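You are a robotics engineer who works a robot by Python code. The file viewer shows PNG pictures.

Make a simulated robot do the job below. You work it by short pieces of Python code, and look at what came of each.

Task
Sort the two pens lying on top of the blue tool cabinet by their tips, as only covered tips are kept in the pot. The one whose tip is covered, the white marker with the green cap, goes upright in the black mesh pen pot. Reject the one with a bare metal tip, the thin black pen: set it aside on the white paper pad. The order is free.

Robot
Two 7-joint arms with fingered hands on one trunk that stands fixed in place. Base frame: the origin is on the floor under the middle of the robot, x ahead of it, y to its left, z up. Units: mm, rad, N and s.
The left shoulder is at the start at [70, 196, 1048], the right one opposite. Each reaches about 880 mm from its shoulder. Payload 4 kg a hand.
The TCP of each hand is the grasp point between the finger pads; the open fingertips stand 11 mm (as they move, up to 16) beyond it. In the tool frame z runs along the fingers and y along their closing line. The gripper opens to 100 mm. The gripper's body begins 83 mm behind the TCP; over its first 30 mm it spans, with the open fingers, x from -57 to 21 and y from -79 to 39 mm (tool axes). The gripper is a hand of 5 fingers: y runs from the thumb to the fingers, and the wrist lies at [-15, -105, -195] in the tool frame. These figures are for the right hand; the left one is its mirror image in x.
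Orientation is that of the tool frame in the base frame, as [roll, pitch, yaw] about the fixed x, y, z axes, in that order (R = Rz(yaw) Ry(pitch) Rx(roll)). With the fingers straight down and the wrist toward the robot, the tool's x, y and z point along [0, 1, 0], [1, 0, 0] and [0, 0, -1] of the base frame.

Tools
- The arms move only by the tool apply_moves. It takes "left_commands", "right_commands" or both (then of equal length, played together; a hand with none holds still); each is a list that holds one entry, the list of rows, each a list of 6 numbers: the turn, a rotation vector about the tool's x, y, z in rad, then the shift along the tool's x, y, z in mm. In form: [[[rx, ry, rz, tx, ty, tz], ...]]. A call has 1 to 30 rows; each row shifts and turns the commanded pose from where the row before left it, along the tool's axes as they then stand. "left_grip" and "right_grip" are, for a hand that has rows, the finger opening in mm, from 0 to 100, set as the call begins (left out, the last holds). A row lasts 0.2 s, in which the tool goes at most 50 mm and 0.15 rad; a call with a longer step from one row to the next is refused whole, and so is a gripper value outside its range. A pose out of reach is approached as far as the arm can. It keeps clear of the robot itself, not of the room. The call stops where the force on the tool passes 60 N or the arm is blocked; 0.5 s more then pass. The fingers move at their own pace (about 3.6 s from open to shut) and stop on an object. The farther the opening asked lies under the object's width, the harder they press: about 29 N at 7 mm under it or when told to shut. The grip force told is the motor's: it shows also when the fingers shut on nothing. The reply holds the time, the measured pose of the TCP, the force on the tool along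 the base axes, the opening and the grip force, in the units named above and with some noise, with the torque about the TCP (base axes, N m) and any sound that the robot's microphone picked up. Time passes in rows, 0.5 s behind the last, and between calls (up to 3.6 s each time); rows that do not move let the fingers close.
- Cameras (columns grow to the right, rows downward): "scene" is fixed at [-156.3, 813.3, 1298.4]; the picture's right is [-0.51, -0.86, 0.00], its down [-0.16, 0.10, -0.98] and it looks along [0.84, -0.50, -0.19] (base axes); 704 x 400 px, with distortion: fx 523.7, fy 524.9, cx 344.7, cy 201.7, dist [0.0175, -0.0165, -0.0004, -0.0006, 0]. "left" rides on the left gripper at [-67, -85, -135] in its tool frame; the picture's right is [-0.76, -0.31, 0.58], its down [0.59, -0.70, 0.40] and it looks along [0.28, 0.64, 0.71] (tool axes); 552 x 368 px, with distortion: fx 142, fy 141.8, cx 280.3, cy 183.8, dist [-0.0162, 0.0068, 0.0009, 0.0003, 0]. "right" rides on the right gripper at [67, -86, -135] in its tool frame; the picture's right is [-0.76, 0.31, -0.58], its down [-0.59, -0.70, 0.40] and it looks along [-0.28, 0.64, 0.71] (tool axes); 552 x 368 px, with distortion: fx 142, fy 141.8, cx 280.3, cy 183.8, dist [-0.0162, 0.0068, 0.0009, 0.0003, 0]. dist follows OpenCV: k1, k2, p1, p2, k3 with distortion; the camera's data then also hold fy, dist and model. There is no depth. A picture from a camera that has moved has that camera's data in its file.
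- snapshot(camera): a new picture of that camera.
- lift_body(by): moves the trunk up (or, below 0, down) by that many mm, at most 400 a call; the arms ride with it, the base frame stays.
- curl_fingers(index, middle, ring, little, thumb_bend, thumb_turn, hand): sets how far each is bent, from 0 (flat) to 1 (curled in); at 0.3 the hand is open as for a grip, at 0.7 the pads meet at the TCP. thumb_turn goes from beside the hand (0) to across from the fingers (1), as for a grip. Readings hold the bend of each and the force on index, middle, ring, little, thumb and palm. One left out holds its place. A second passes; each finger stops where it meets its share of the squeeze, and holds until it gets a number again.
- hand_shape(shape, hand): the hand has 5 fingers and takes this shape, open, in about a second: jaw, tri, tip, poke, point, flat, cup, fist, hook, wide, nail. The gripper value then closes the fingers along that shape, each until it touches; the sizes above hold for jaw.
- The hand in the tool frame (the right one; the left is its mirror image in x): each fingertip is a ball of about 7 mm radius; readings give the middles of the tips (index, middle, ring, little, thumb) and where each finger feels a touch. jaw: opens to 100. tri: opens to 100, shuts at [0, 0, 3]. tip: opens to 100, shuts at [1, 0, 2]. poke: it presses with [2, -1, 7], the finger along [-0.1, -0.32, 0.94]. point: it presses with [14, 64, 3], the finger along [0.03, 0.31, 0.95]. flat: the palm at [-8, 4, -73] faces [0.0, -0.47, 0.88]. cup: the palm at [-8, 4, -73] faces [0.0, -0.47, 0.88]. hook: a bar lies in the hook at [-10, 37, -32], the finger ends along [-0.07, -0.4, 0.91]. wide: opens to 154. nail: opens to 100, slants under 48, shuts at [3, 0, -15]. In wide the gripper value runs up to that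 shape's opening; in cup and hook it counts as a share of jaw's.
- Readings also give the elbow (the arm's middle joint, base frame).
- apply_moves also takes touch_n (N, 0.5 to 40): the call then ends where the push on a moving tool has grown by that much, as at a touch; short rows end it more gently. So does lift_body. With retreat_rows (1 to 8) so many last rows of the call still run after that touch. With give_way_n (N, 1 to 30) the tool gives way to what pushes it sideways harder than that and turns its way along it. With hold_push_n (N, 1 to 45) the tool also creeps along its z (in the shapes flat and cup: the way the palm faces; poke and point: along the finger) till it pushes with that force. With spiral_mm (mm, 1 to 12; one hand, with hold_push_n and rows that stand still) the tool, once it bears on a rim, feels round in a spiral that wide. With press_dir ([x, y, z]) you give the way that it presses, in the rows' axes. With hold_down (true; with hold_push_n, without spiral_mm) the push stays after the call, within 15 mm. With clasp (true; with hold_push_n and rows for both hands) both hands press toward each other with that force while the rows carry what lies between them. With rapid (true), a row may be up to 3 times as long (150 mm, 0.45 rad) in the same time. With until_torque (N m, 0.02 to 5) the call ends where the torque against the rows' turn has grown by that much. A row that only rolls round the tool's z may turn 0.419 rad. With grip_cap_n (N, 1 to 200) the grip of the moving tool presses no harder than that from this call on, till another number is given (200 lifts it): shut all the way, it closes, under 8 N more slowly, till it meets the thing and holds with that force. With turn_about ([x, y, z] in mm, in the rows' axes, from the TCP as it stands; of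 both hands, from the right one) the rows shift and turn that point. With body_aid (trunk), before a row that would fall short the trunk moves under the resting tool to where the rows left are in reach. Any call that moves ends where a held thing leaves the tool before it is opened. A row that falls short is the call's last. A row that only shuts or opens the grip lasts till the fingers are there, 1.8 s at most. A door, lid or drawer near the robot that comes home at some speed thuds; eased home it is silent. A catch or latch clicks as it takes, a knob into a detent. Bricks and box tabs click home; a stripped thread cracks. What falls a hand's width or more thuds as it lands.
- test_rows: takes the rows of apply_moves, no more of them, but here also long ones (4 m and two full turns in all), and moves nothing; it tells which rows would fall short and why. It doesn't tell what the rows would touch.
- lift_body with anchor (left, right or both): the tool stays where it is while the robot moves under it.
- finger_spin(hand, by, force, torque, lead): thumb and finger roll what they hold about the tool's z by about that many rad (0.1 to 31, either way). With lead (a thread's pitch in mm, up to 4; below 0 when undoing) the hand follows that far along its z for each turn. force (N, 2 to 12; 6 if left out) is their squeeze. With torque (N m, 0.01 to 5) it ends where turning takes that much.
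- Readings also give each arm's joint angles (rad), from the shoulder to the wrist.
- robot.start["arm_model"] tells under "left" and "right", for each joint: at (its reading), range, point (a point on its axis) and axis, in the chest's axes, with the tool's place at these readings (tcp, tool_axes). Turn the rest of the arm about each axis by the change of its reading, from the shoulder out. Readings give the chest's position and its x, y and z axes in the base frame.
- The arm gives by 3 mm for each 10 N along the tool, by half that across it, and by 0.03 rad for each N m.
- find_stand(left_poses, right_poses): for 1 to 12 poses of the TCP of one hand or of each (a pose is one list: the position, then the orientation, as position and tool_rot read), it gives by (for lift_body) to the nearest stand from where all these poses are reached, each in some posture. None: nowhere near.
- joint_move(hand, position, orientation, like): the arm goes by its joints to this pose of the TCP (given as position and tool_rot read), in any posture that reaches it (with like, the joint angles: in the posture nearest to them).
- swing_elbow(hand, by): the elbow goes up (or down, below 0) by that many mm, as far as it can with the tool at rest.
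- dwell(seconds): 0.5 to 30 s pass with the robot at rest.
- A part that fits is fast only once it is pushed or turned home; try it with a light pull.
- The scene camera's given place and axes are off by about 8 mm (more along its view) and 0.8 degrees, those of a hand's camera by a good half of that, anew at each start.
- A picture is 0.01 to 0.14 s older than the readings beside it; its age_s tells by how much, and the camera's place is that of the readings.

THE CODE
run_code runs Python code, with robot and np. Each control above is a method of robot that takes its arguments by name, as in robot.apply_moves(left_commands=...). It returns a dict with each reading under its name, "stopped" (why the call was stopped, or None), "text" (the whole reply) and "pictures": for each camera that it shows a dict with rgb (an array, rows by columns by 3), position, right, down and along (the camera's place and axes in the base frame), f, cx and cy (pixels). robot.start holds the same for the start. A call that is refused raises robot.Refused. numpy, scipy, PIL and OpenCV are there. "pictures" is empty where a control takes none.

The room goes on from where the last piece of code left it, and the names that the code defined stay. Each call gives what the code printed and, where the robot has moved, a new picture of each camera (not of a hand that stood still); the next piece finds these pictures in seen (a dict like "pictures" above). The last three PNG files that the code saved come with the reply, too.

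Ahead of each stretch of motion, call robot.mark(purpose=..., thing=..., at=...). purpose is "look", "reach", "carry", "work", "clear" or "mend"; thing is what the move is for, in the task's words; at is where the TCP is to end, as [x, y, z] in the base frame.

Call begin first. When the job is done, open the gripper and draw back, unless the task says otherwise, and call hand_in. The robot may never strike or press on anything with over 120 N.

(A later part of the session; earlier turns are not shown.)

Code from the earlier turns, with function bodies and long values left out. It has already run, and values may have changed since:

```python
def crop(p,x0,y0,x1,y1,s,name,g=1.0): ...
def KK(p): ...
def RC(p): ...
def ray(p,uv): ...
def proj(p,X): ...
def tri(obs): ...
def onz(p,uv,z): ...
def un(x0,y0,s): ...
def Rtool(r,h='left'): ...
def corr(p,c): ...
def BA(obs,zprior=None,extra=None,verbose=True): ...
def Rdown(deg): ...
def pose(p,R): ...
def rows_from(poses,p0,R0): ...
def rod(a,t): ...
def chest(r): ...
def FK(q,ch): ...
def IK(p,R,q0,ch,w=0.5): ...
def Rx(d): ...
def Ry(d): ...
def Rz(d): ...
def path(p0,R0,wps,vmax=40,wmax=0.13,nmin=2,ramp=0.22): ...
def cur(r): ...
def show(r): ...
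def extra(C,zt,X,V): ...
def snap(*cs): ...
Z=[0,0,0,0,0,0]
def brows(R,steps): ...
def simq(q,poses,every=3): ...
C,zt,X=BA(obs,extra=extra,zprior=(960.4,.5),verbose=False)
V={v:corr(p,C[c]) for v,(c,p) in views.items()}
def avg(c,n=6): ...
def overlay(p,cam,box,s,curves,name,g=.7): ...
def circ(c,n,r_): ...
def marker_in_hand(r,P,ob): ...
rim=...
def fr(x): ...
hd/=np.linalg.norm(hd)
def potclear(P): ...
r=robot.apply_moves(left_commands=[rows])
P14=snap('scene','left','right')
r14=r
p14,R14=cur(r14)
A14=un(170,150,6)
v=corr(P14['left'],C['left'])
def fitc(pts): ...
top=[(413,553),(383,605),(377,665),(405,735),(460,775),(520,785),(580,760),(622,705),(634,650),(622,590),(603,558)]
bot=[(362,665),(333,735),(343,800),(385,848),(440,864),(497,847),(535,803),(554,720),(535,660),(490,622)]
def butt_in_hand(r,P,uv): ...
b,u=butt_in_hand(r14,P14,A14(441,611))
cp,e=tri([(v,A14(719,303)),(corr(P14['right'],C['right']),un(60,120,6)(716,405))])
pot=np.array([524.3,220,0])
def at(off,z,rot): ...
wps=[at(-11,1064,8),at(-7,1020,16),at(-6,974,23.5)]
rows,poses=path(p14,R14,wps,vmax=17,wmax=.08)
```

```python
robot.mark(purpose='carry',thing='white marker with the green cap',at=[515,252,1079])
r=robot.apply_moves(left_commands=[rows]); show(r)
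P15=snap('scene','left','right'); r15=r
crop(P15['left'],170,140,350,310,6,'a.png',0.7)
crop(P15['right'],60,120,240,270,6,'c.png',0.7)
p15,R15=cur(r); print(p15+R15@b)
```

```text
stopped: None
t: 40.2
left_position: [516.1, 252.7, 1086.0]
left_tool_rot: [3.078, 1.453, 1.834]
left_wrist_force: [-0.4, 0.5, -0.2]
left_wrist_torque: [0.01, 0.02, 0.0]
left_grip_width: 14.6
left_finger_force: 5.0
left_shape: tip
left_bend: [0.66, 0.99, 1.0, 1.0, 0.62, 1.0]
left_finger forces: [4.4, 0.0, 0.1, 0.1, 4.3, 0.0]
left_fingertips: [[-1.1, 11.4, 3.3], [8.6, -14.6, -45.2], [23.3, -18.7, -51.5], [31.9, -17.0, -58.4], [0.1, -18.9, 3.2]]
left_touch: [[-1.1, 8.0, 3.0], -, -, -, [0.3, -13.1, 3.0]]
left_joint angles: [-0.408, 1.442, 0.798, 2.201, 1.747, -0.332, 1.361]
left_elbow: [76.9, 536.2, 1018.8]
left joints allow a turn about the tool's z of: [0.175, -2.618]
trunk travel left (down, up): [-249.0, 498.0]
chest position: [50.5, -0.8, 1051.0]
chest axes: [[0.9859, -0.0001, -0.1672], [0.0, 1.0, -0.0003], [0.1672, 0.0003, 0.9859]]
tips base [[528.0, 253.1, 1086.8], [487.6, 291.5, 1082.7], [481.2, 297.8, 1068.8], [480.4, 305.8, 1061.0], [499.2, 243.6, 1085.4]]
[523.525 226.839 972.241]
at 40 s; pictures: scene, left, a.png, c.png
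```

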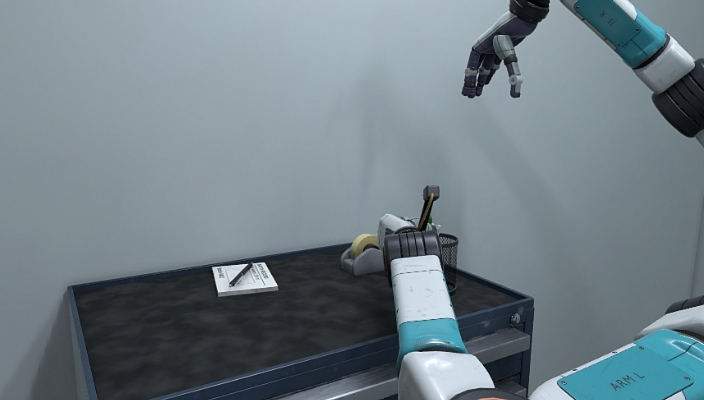

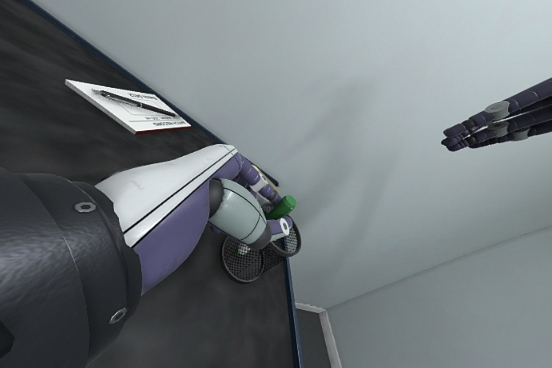

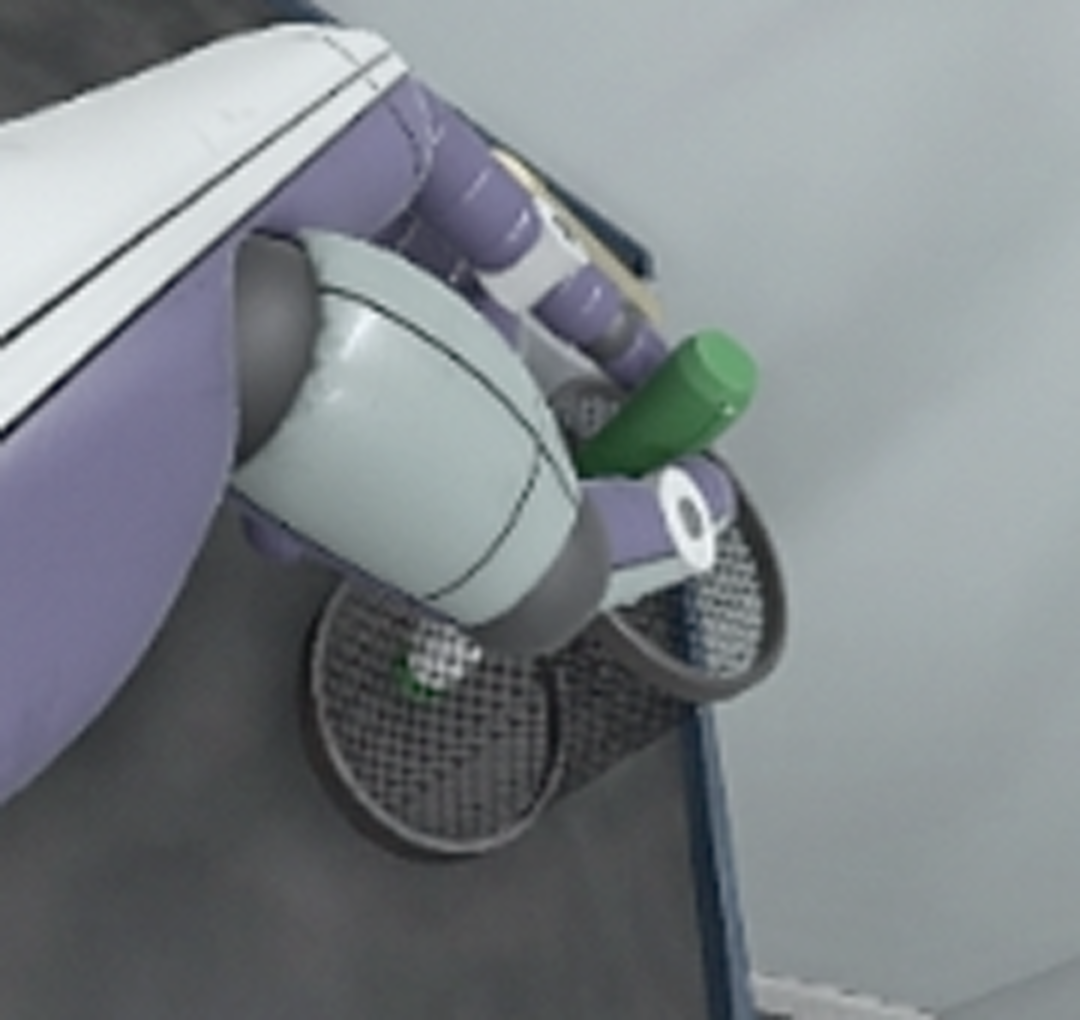

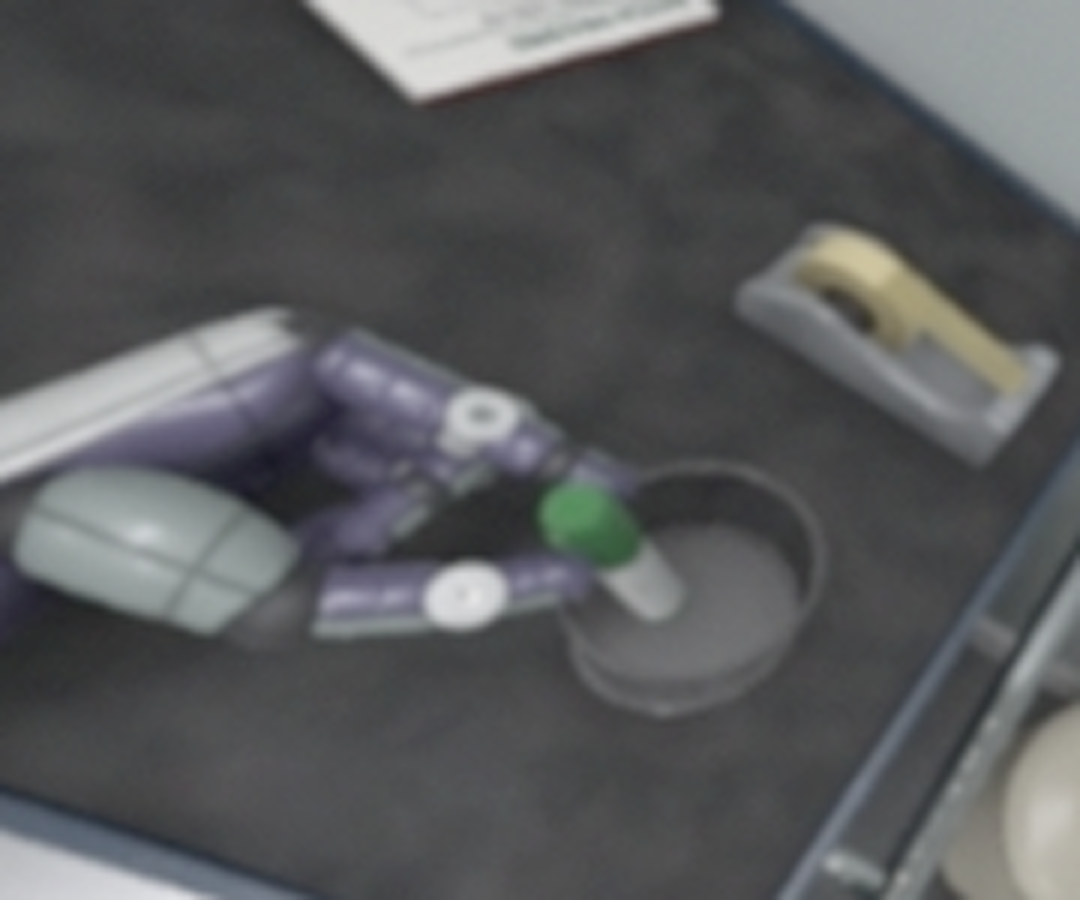

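```python
b,u=butt_in_hand(r15,P15,un(170,140,6)(420,675)); print(p15+R15@b,R15@u)
stp=hd*.4+[0,0,-2]
r=robot.apply_moves(left_commands=[brows(R15,[stp]*5)],touch_n=2); show(r)
P16=snap('left','right'); r16=r
crop(P16['left'],170,140,350,310,6,'a.png',0.7)
crop(P16['right'],60,120,240,270,6,'c.png',0.7)
p16,R16=cur(r); print(p16+R16@b)
```

```text
[522.348 230.572 971.524] [ 0.051 -0.157 -0.987]
stopped: None
t: 41.5
left_position: [514.7, 251.4, 1078.6]
left_tool_rot: [3.127, 1.458, 1.879]
left_wrist_force: [1.0, -0.1, 1.7]
left_wrist_torque: [-0.02, 0.01, 0.0]
left_grip_width: 14.6
left_finger_force: 4.7
left_shape: tip
left_bend: [0.66, 0.99, 1.0, 1.0, 0.62, 1.0]
left_finger forces: [4.4, 0.0, 0.0, 0.0, 4.3, 0.0]
left_fingertips: [[-1.1, 11.4, 3.3], [8.6, -14.6, -45.2], [23.3, -18.7, -51.5], [31.9, -17.0, -58.4], [0.1, -18.9, 3.2]]
left_touch: [[-1.6, 7.2, 3.9], -, -, -, [-0.3, -13.4, 3.3]]
left_joint angles: [-0.417, 1.433, 0.778, 2.21, 1.733, -0.311, 1.363]
left_elbow: [71.2, 540.1, 1012.8]
left joints allow a turn about the tool's z of: [0.175, -2.618]
trunk travel left (down, up): [-249.0, 498.0]
chest position: [50.1, -0.8, 1051.1]
chest axes: [[0.986, -0.0001, -0.1666], [0.0, 1.0, -0.0002], [0.1666, 0.0002, 0.986]]
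tips base [[526.6, 251.8, 1079.3], [486.3, 290.3, 1075.1], [479.9, 296.5, 1061.2], [479.1, 304.5, 1053.4], [497.8, 242.4, 1078.1]]
[520.408 228.52  964.244]
at 42 s; pictures: scene, left, a.png, c.png
```

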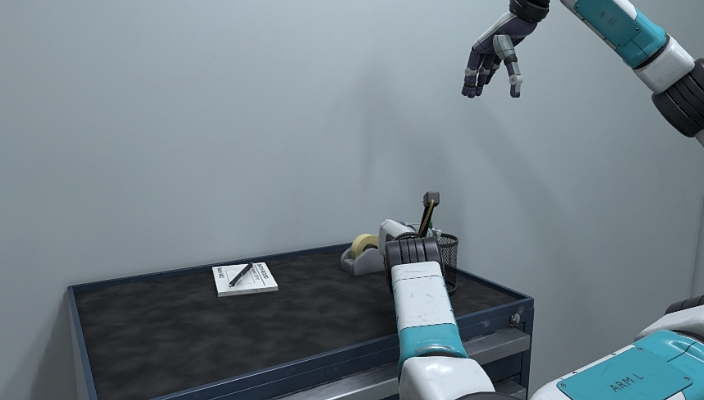

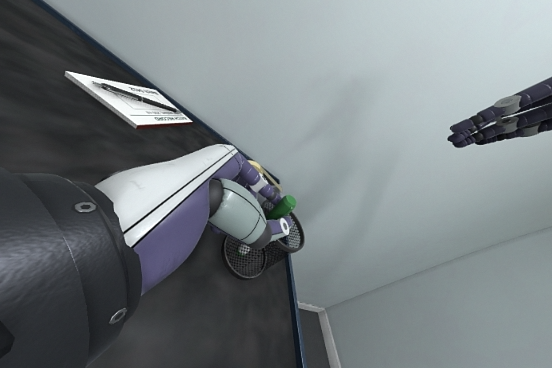

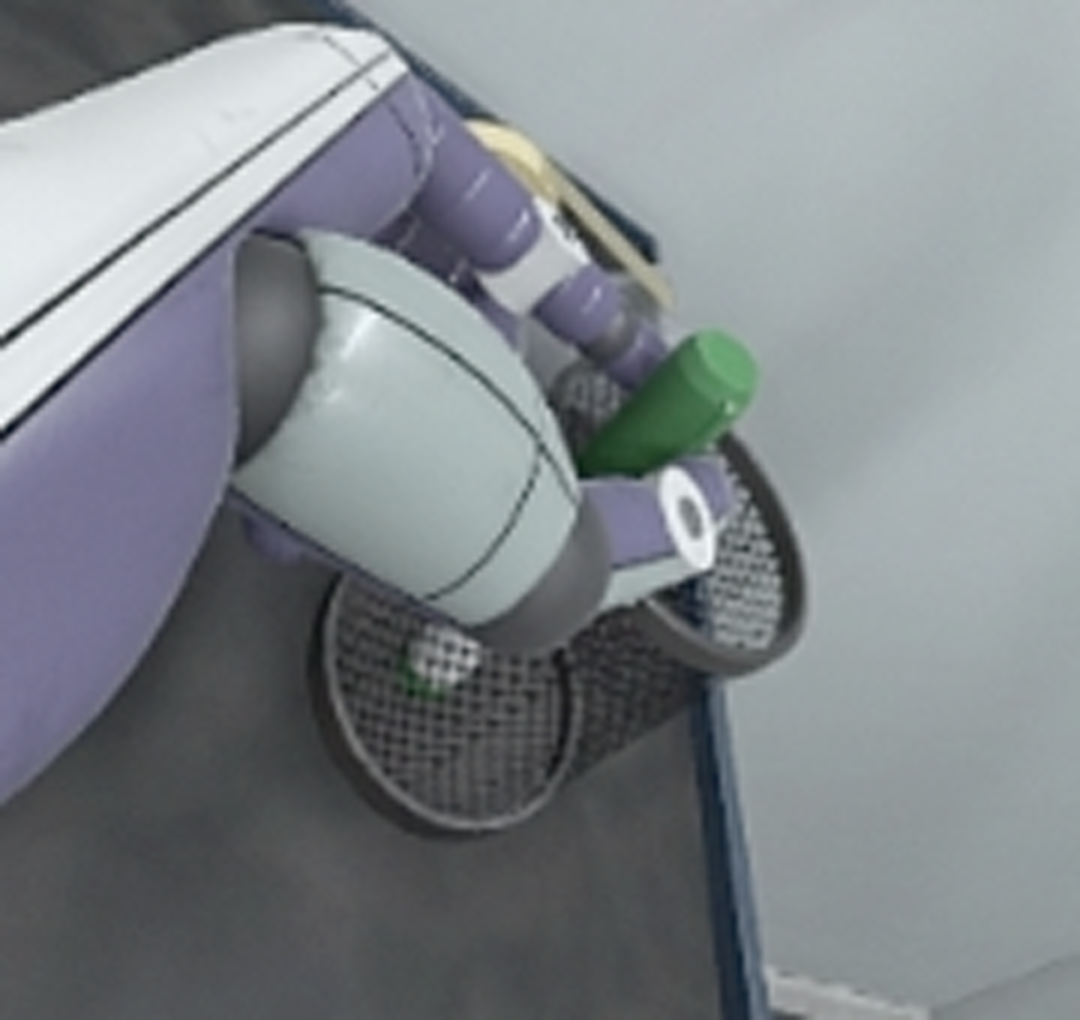

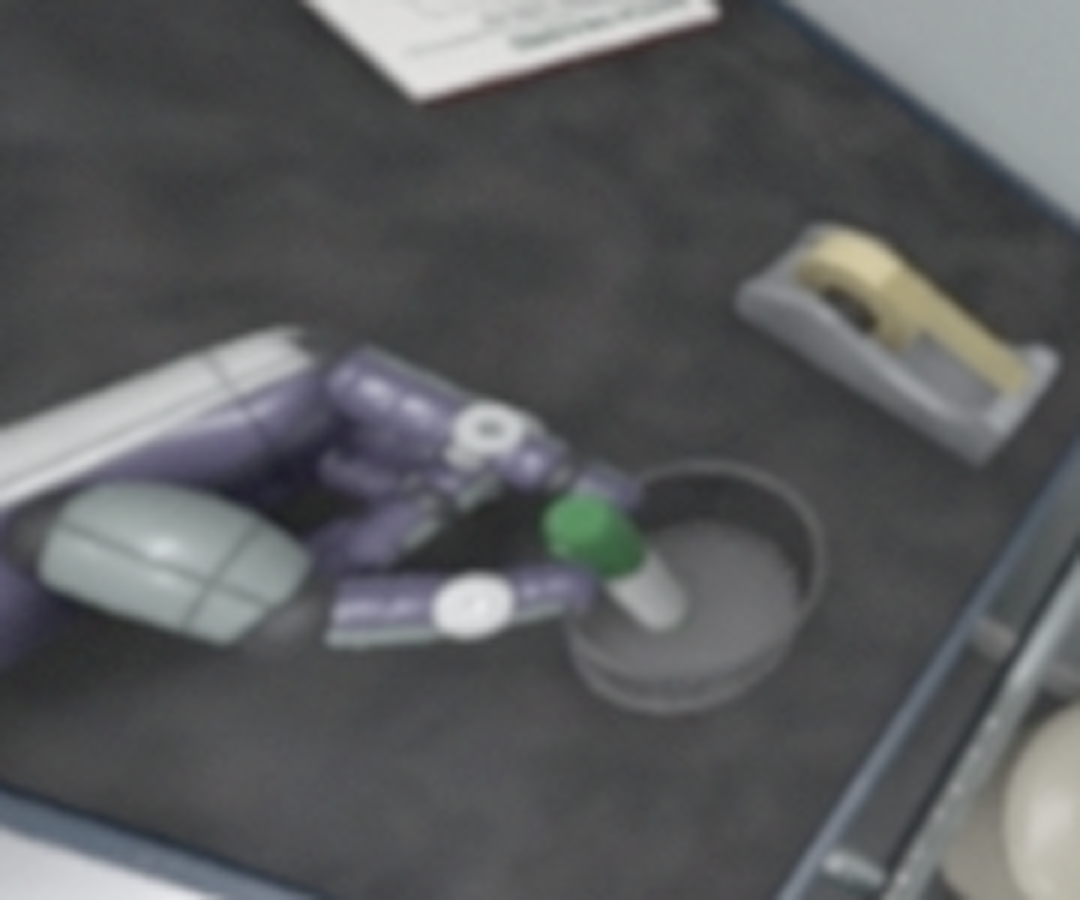

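```python
Rout=R16@Ry(14); pout=p16-hd*115+[0,0,85]
back,poses=path(p16,R16,[(p16-hd*35+[0,0,25],R16),(pout,Rout)],vmax=28)
print(len(back),pout,robot.test_rows(left_commands=[back])['text']); simq(np.array(r16['left_joint angles']),poses,2)
robot.mark(purpose='clear',thing='white marker with the green cap',at=[float(v) for v in pout])
r=robot.apply_moves(left_commands=[[Z]],left_grip=45); show(r)
P17=snap('left','right'); r17=r
crop(P17['left'],170,140,350,310,6,'a.png',0.7)
crop(P17['right'],60,120,240,270,6,'c.png',0.7)
```

```text
7 [ 477.888  360.349 1163.6  ] every row is in reach
left fingertips at the last pose, as now bent (base frame): [[490.0, 361.0, 1162.0], [449.0, 398.0, 1169.0], [442.0, 407.0, 1158.0], [440.0, 417.0, 1152.0], [461.0, 351.0, 1161.0]]
   [ 512.  258. 1084.] [-0.4   1.41  0.79  2.19  1.8  -0.35  1.3 ] elb [  71.  538. 1011.] wr [ 351.  410. 1091.] 0.0
   [ 499.  296. 1113.] [-0.32  1.35  0.88  2.12  1.94 -0.58  1.17] elb [ 62. 536. 994.] wr [ 338.  448. 1127.] 0.0
   [ 486.  336. 1144.] [-0.26  1.38  1.01  2.    1.99 -0.85  1.1 ] elb [  67.  537. 1005.] wr [ 326.  484. 1183.] 0.0
   [ 478.  360. 1164.] [-0.23  1.41  1.06  1.91  2.01 -1.    1.06] elb [  73.  539. 1018.] wr [ 318.  505. 1218.] 0.0
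stopped: None
t: 44.1
left_position: [515.0, 251.2, 1078.2]
left_tool_rot: [3.127, 1.457, 1.879]
left_wrist_force: [0.1, 0.2, -0.6]
left_mean force: [-0.09, 0.08, 0.31]
left_wrist_torque: [0.01, 0.0, -0.02]
left_grip_width: 52.9
left_finger_force: 0.1
left_shape: tip
left_bend: [0.5, 0.91, 0.93, 0.96, 0.52, 1.0]
left_finger forces: [0.0, 0.0, 0.0, 0.1, 0.0, 0.1]
left_fingertips: [[-0.3, 30.4, 3.7], [7.7, -12.4, -33.0], [24.2, -16.1, -40.4], [32.8, -16.4, -48.4], [0.1, -31.2, 2.6]]
left_joint angles: [-0.419, 1.435, 0.777, 2.21, 1.733, -0.311, 1.363]
left_elbow: [75.3, 539.8, 1013.8]
left joints allow a turn about the tool's z of: [0.175, -2.618]
trunk travel left (down, up): [-249.0, 498.0]
chest position: [50.1, -0.9, 1051.1]
chest axes: [[0.986, 0.0, -0.1667], [0.0, 1.0, -0.0002], [0.1667, 0.0002, 0.986]]
tips base [[545.0, 257.3, 1078.1], [492.6, 279.2, 1074.3], [486.2, 286.8, 1058.7], [483.1, 295.2, 1051.1], [486.2, 238.9, 1077.8]]
at 44 s; pictures: scene, left, a.png, c.png
```

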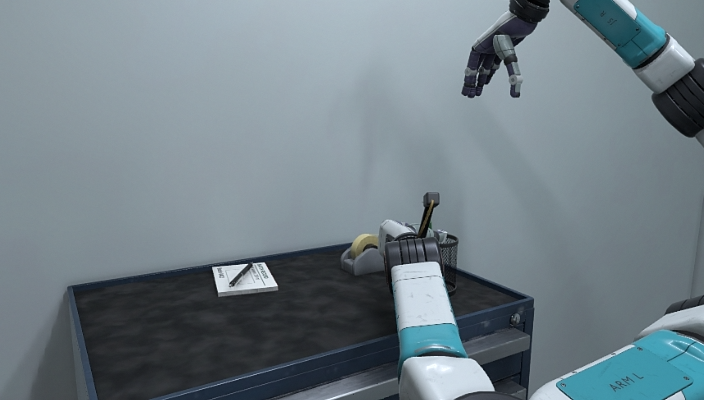

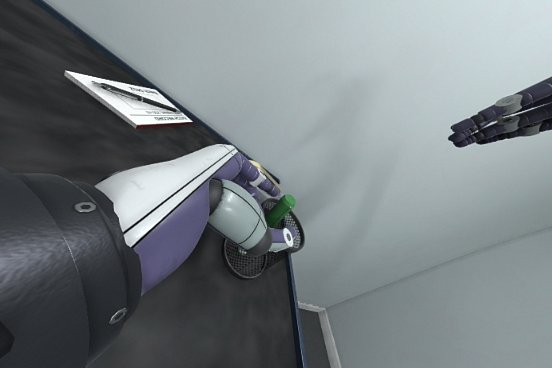

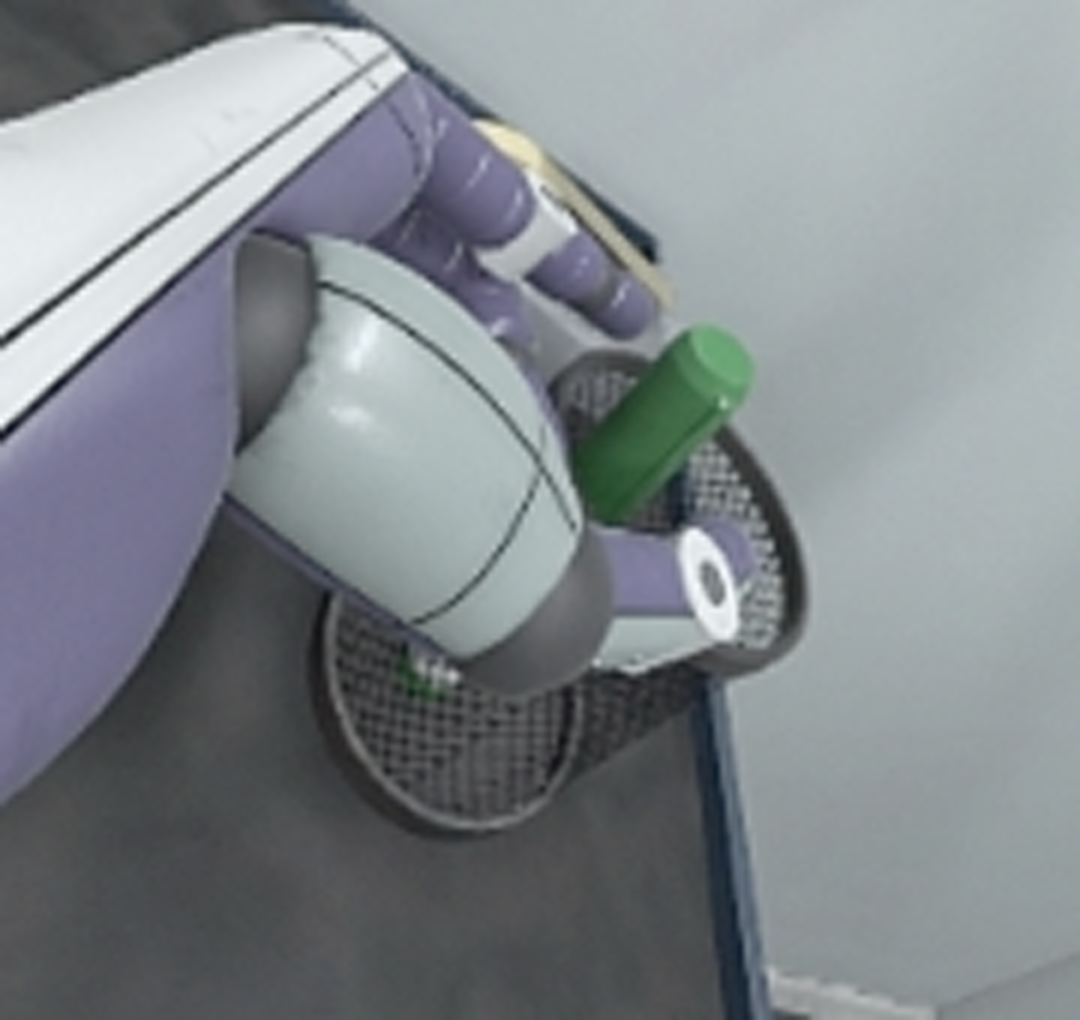

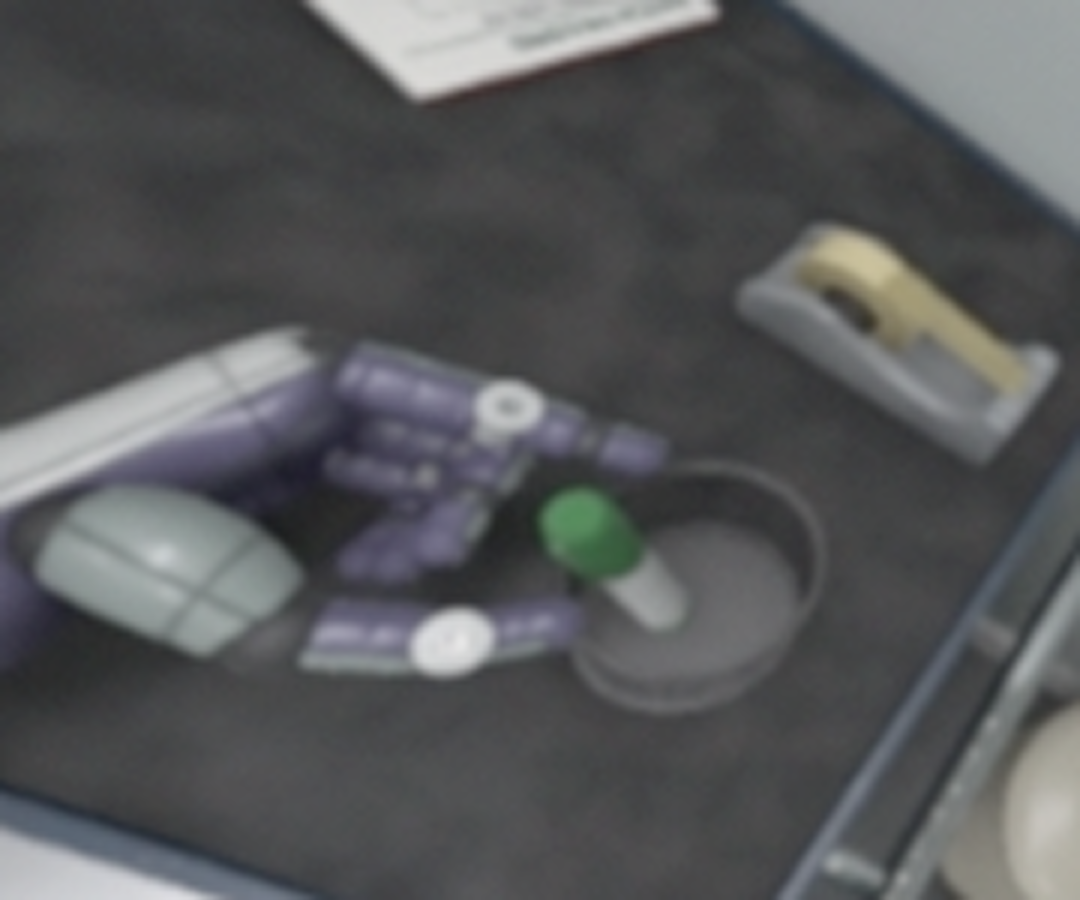

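```python
r=robot.apply_moves(left_commands=[back],left_grip=100); show(r)
P18=snap('scene','left','right'); r18=r
crop(P18['left'],200,150,370,310,6,'a.png',0.7)
crop(P18['right'],70,80,260,260,6,'c.png',0.7)
crop(P18['scene'],190,190,490,330,4,'b.png',0.7)
```

```text
stopped: None
t: 48.0
left_position: [479.2, 359.2, 1162.9]
left_tool_rot: [3.127, 1.217, 1.885]
left_wrist_force: [-1.1, -0.5, 0.6]
left_wrist_torque: [-0.02, 0.0, -0.02]
left_grip_width: 99.9
left_finger_force: 0.1
left_shape: tip
left_bend: [0.3, 0.91, 0.93, 0.96, 0.27, 0.98]
left_finger forces: [0.1, 0.0, 0.1, 0.0, 0.1, 0.0]
left_fingertips: [[-0.5, 55.0, -0.8], [7.9, -10.4, -31.9], [24.2, -16.1, -40.4], [32.8, -16.4, -48.4], [0.2, -57.7, 3.0]]
left_joint angles: [-0.204, 1.408, 1.045, 1.918, 2.004, -0.997, 1.068]
left_elbow: [71.3, 538.3, 1014.1]
left joints allow a turn about the tool's z of: [2.618, -2.269]
trunk travel left (down, up): [-249.0, 498.0]
chest position: [50.1, -0.9, 1051.0]
chest axes: [[0.986, -0.0001, -0.1667], [0.0, 1.0, -0.0002], [0.1667, 0.0002, 0.986]]
tips base [[531.1, 377.5, 1163.9], [458.8, 386.8, 1166.5], [449.1, 397.8, 1154.1], [445.5, 407.7, 1148.8], [425.5, 338.0, 1161.4]]
at 48 s; pictures: scene, left, a.png, c.png, b.png
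```

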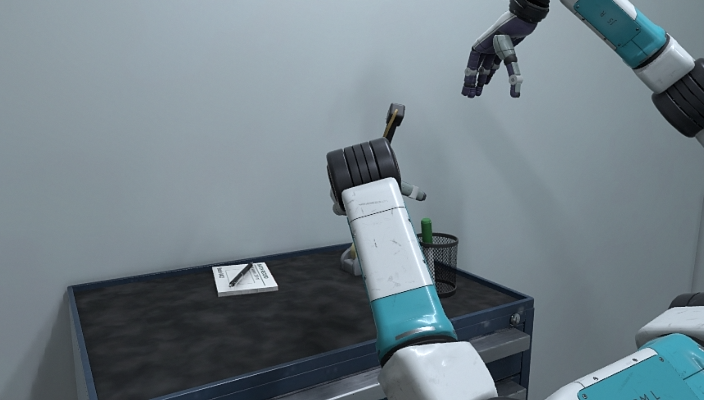

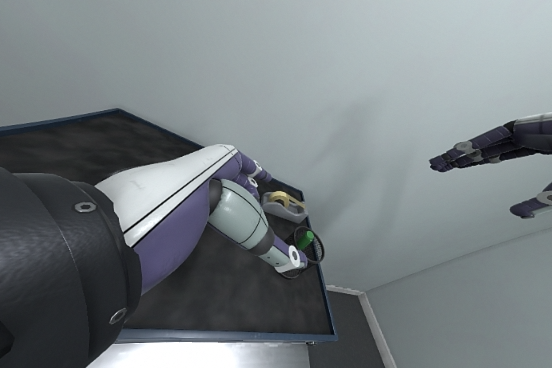

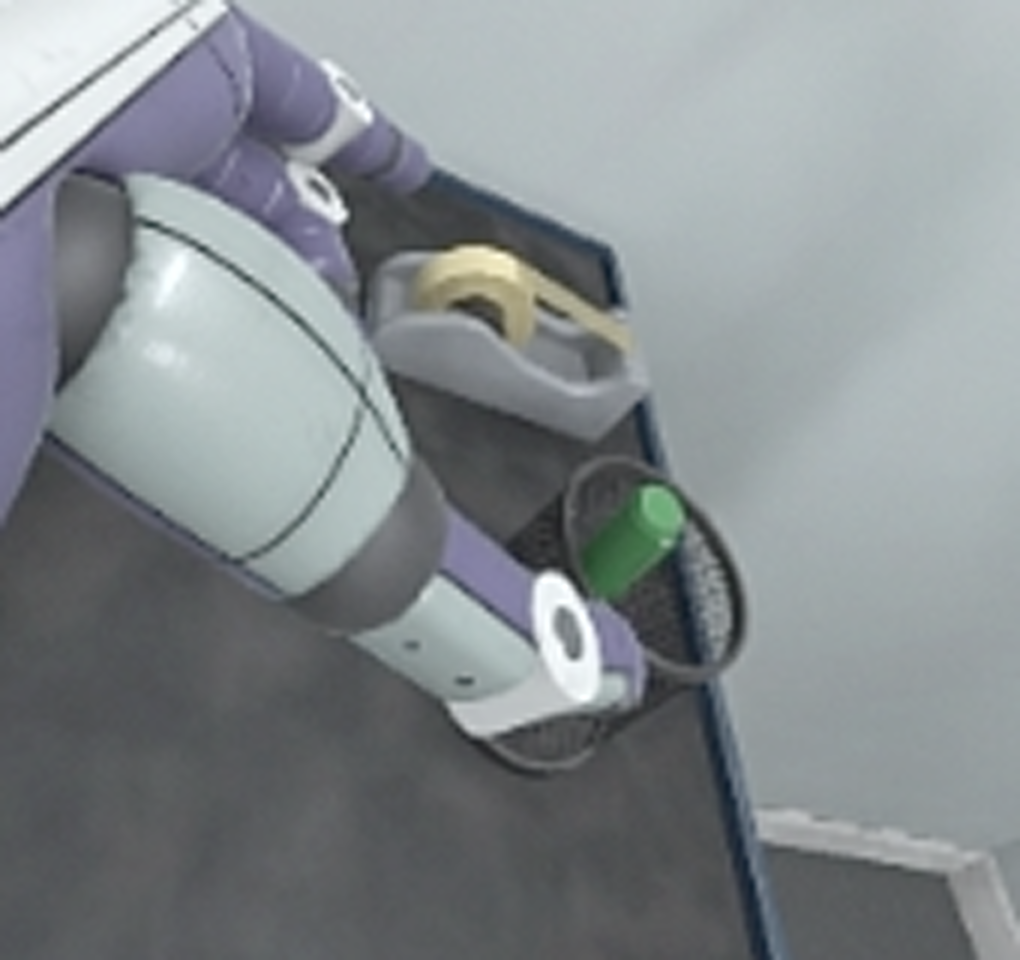

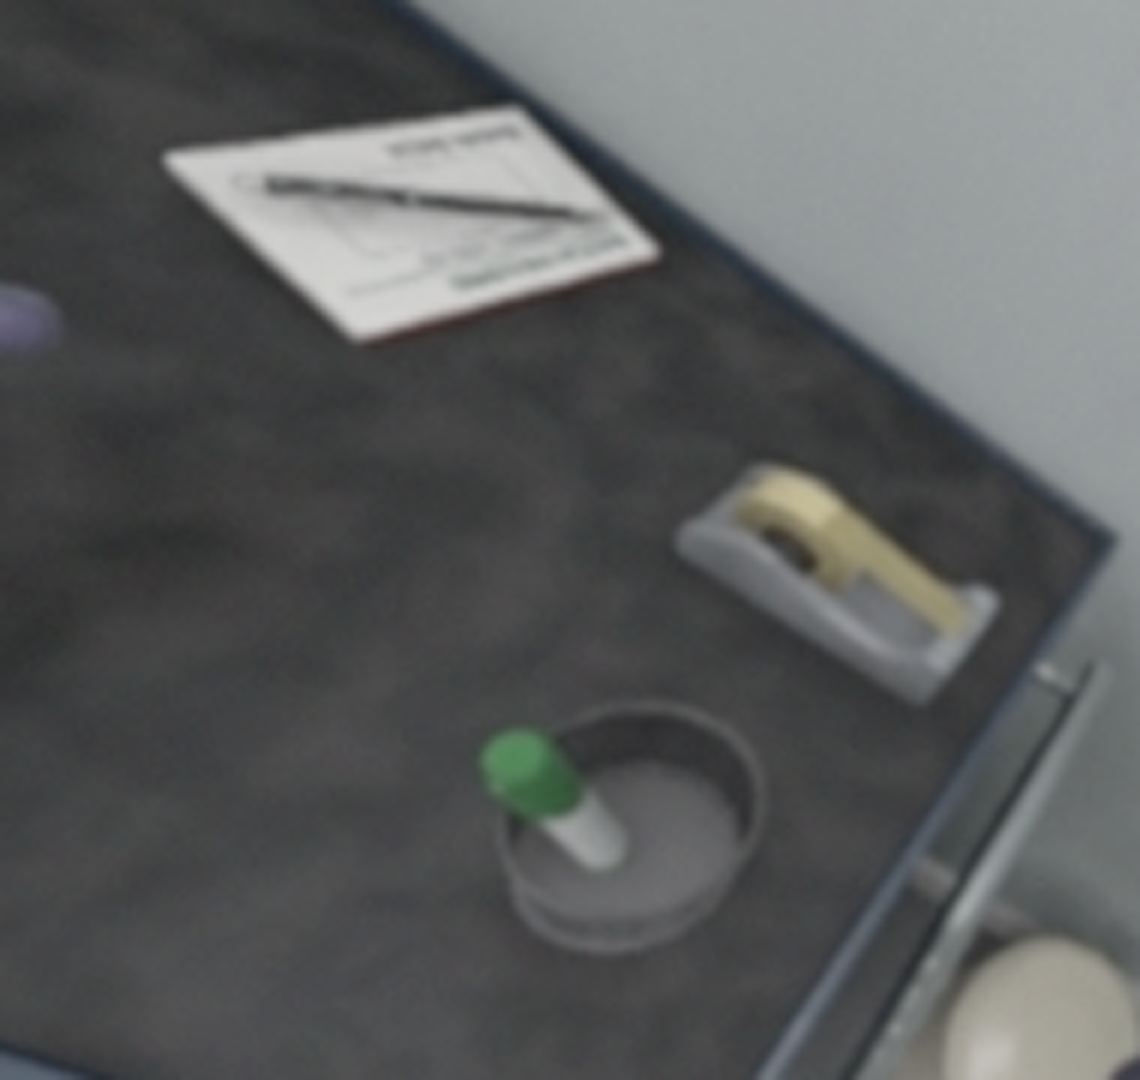

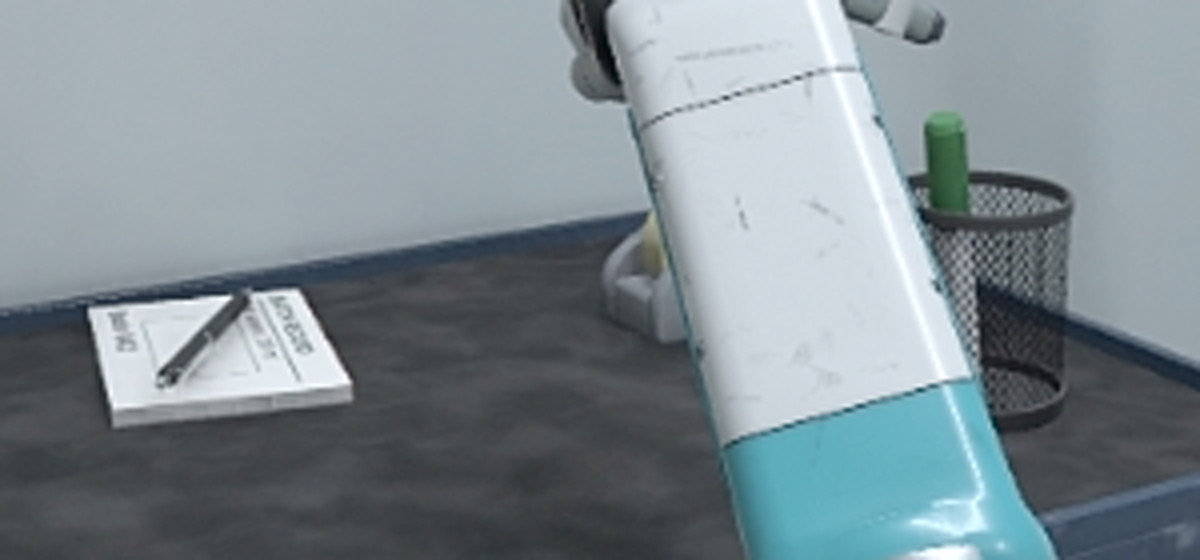

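Request:
hand_in()

```text
Handed in.
```

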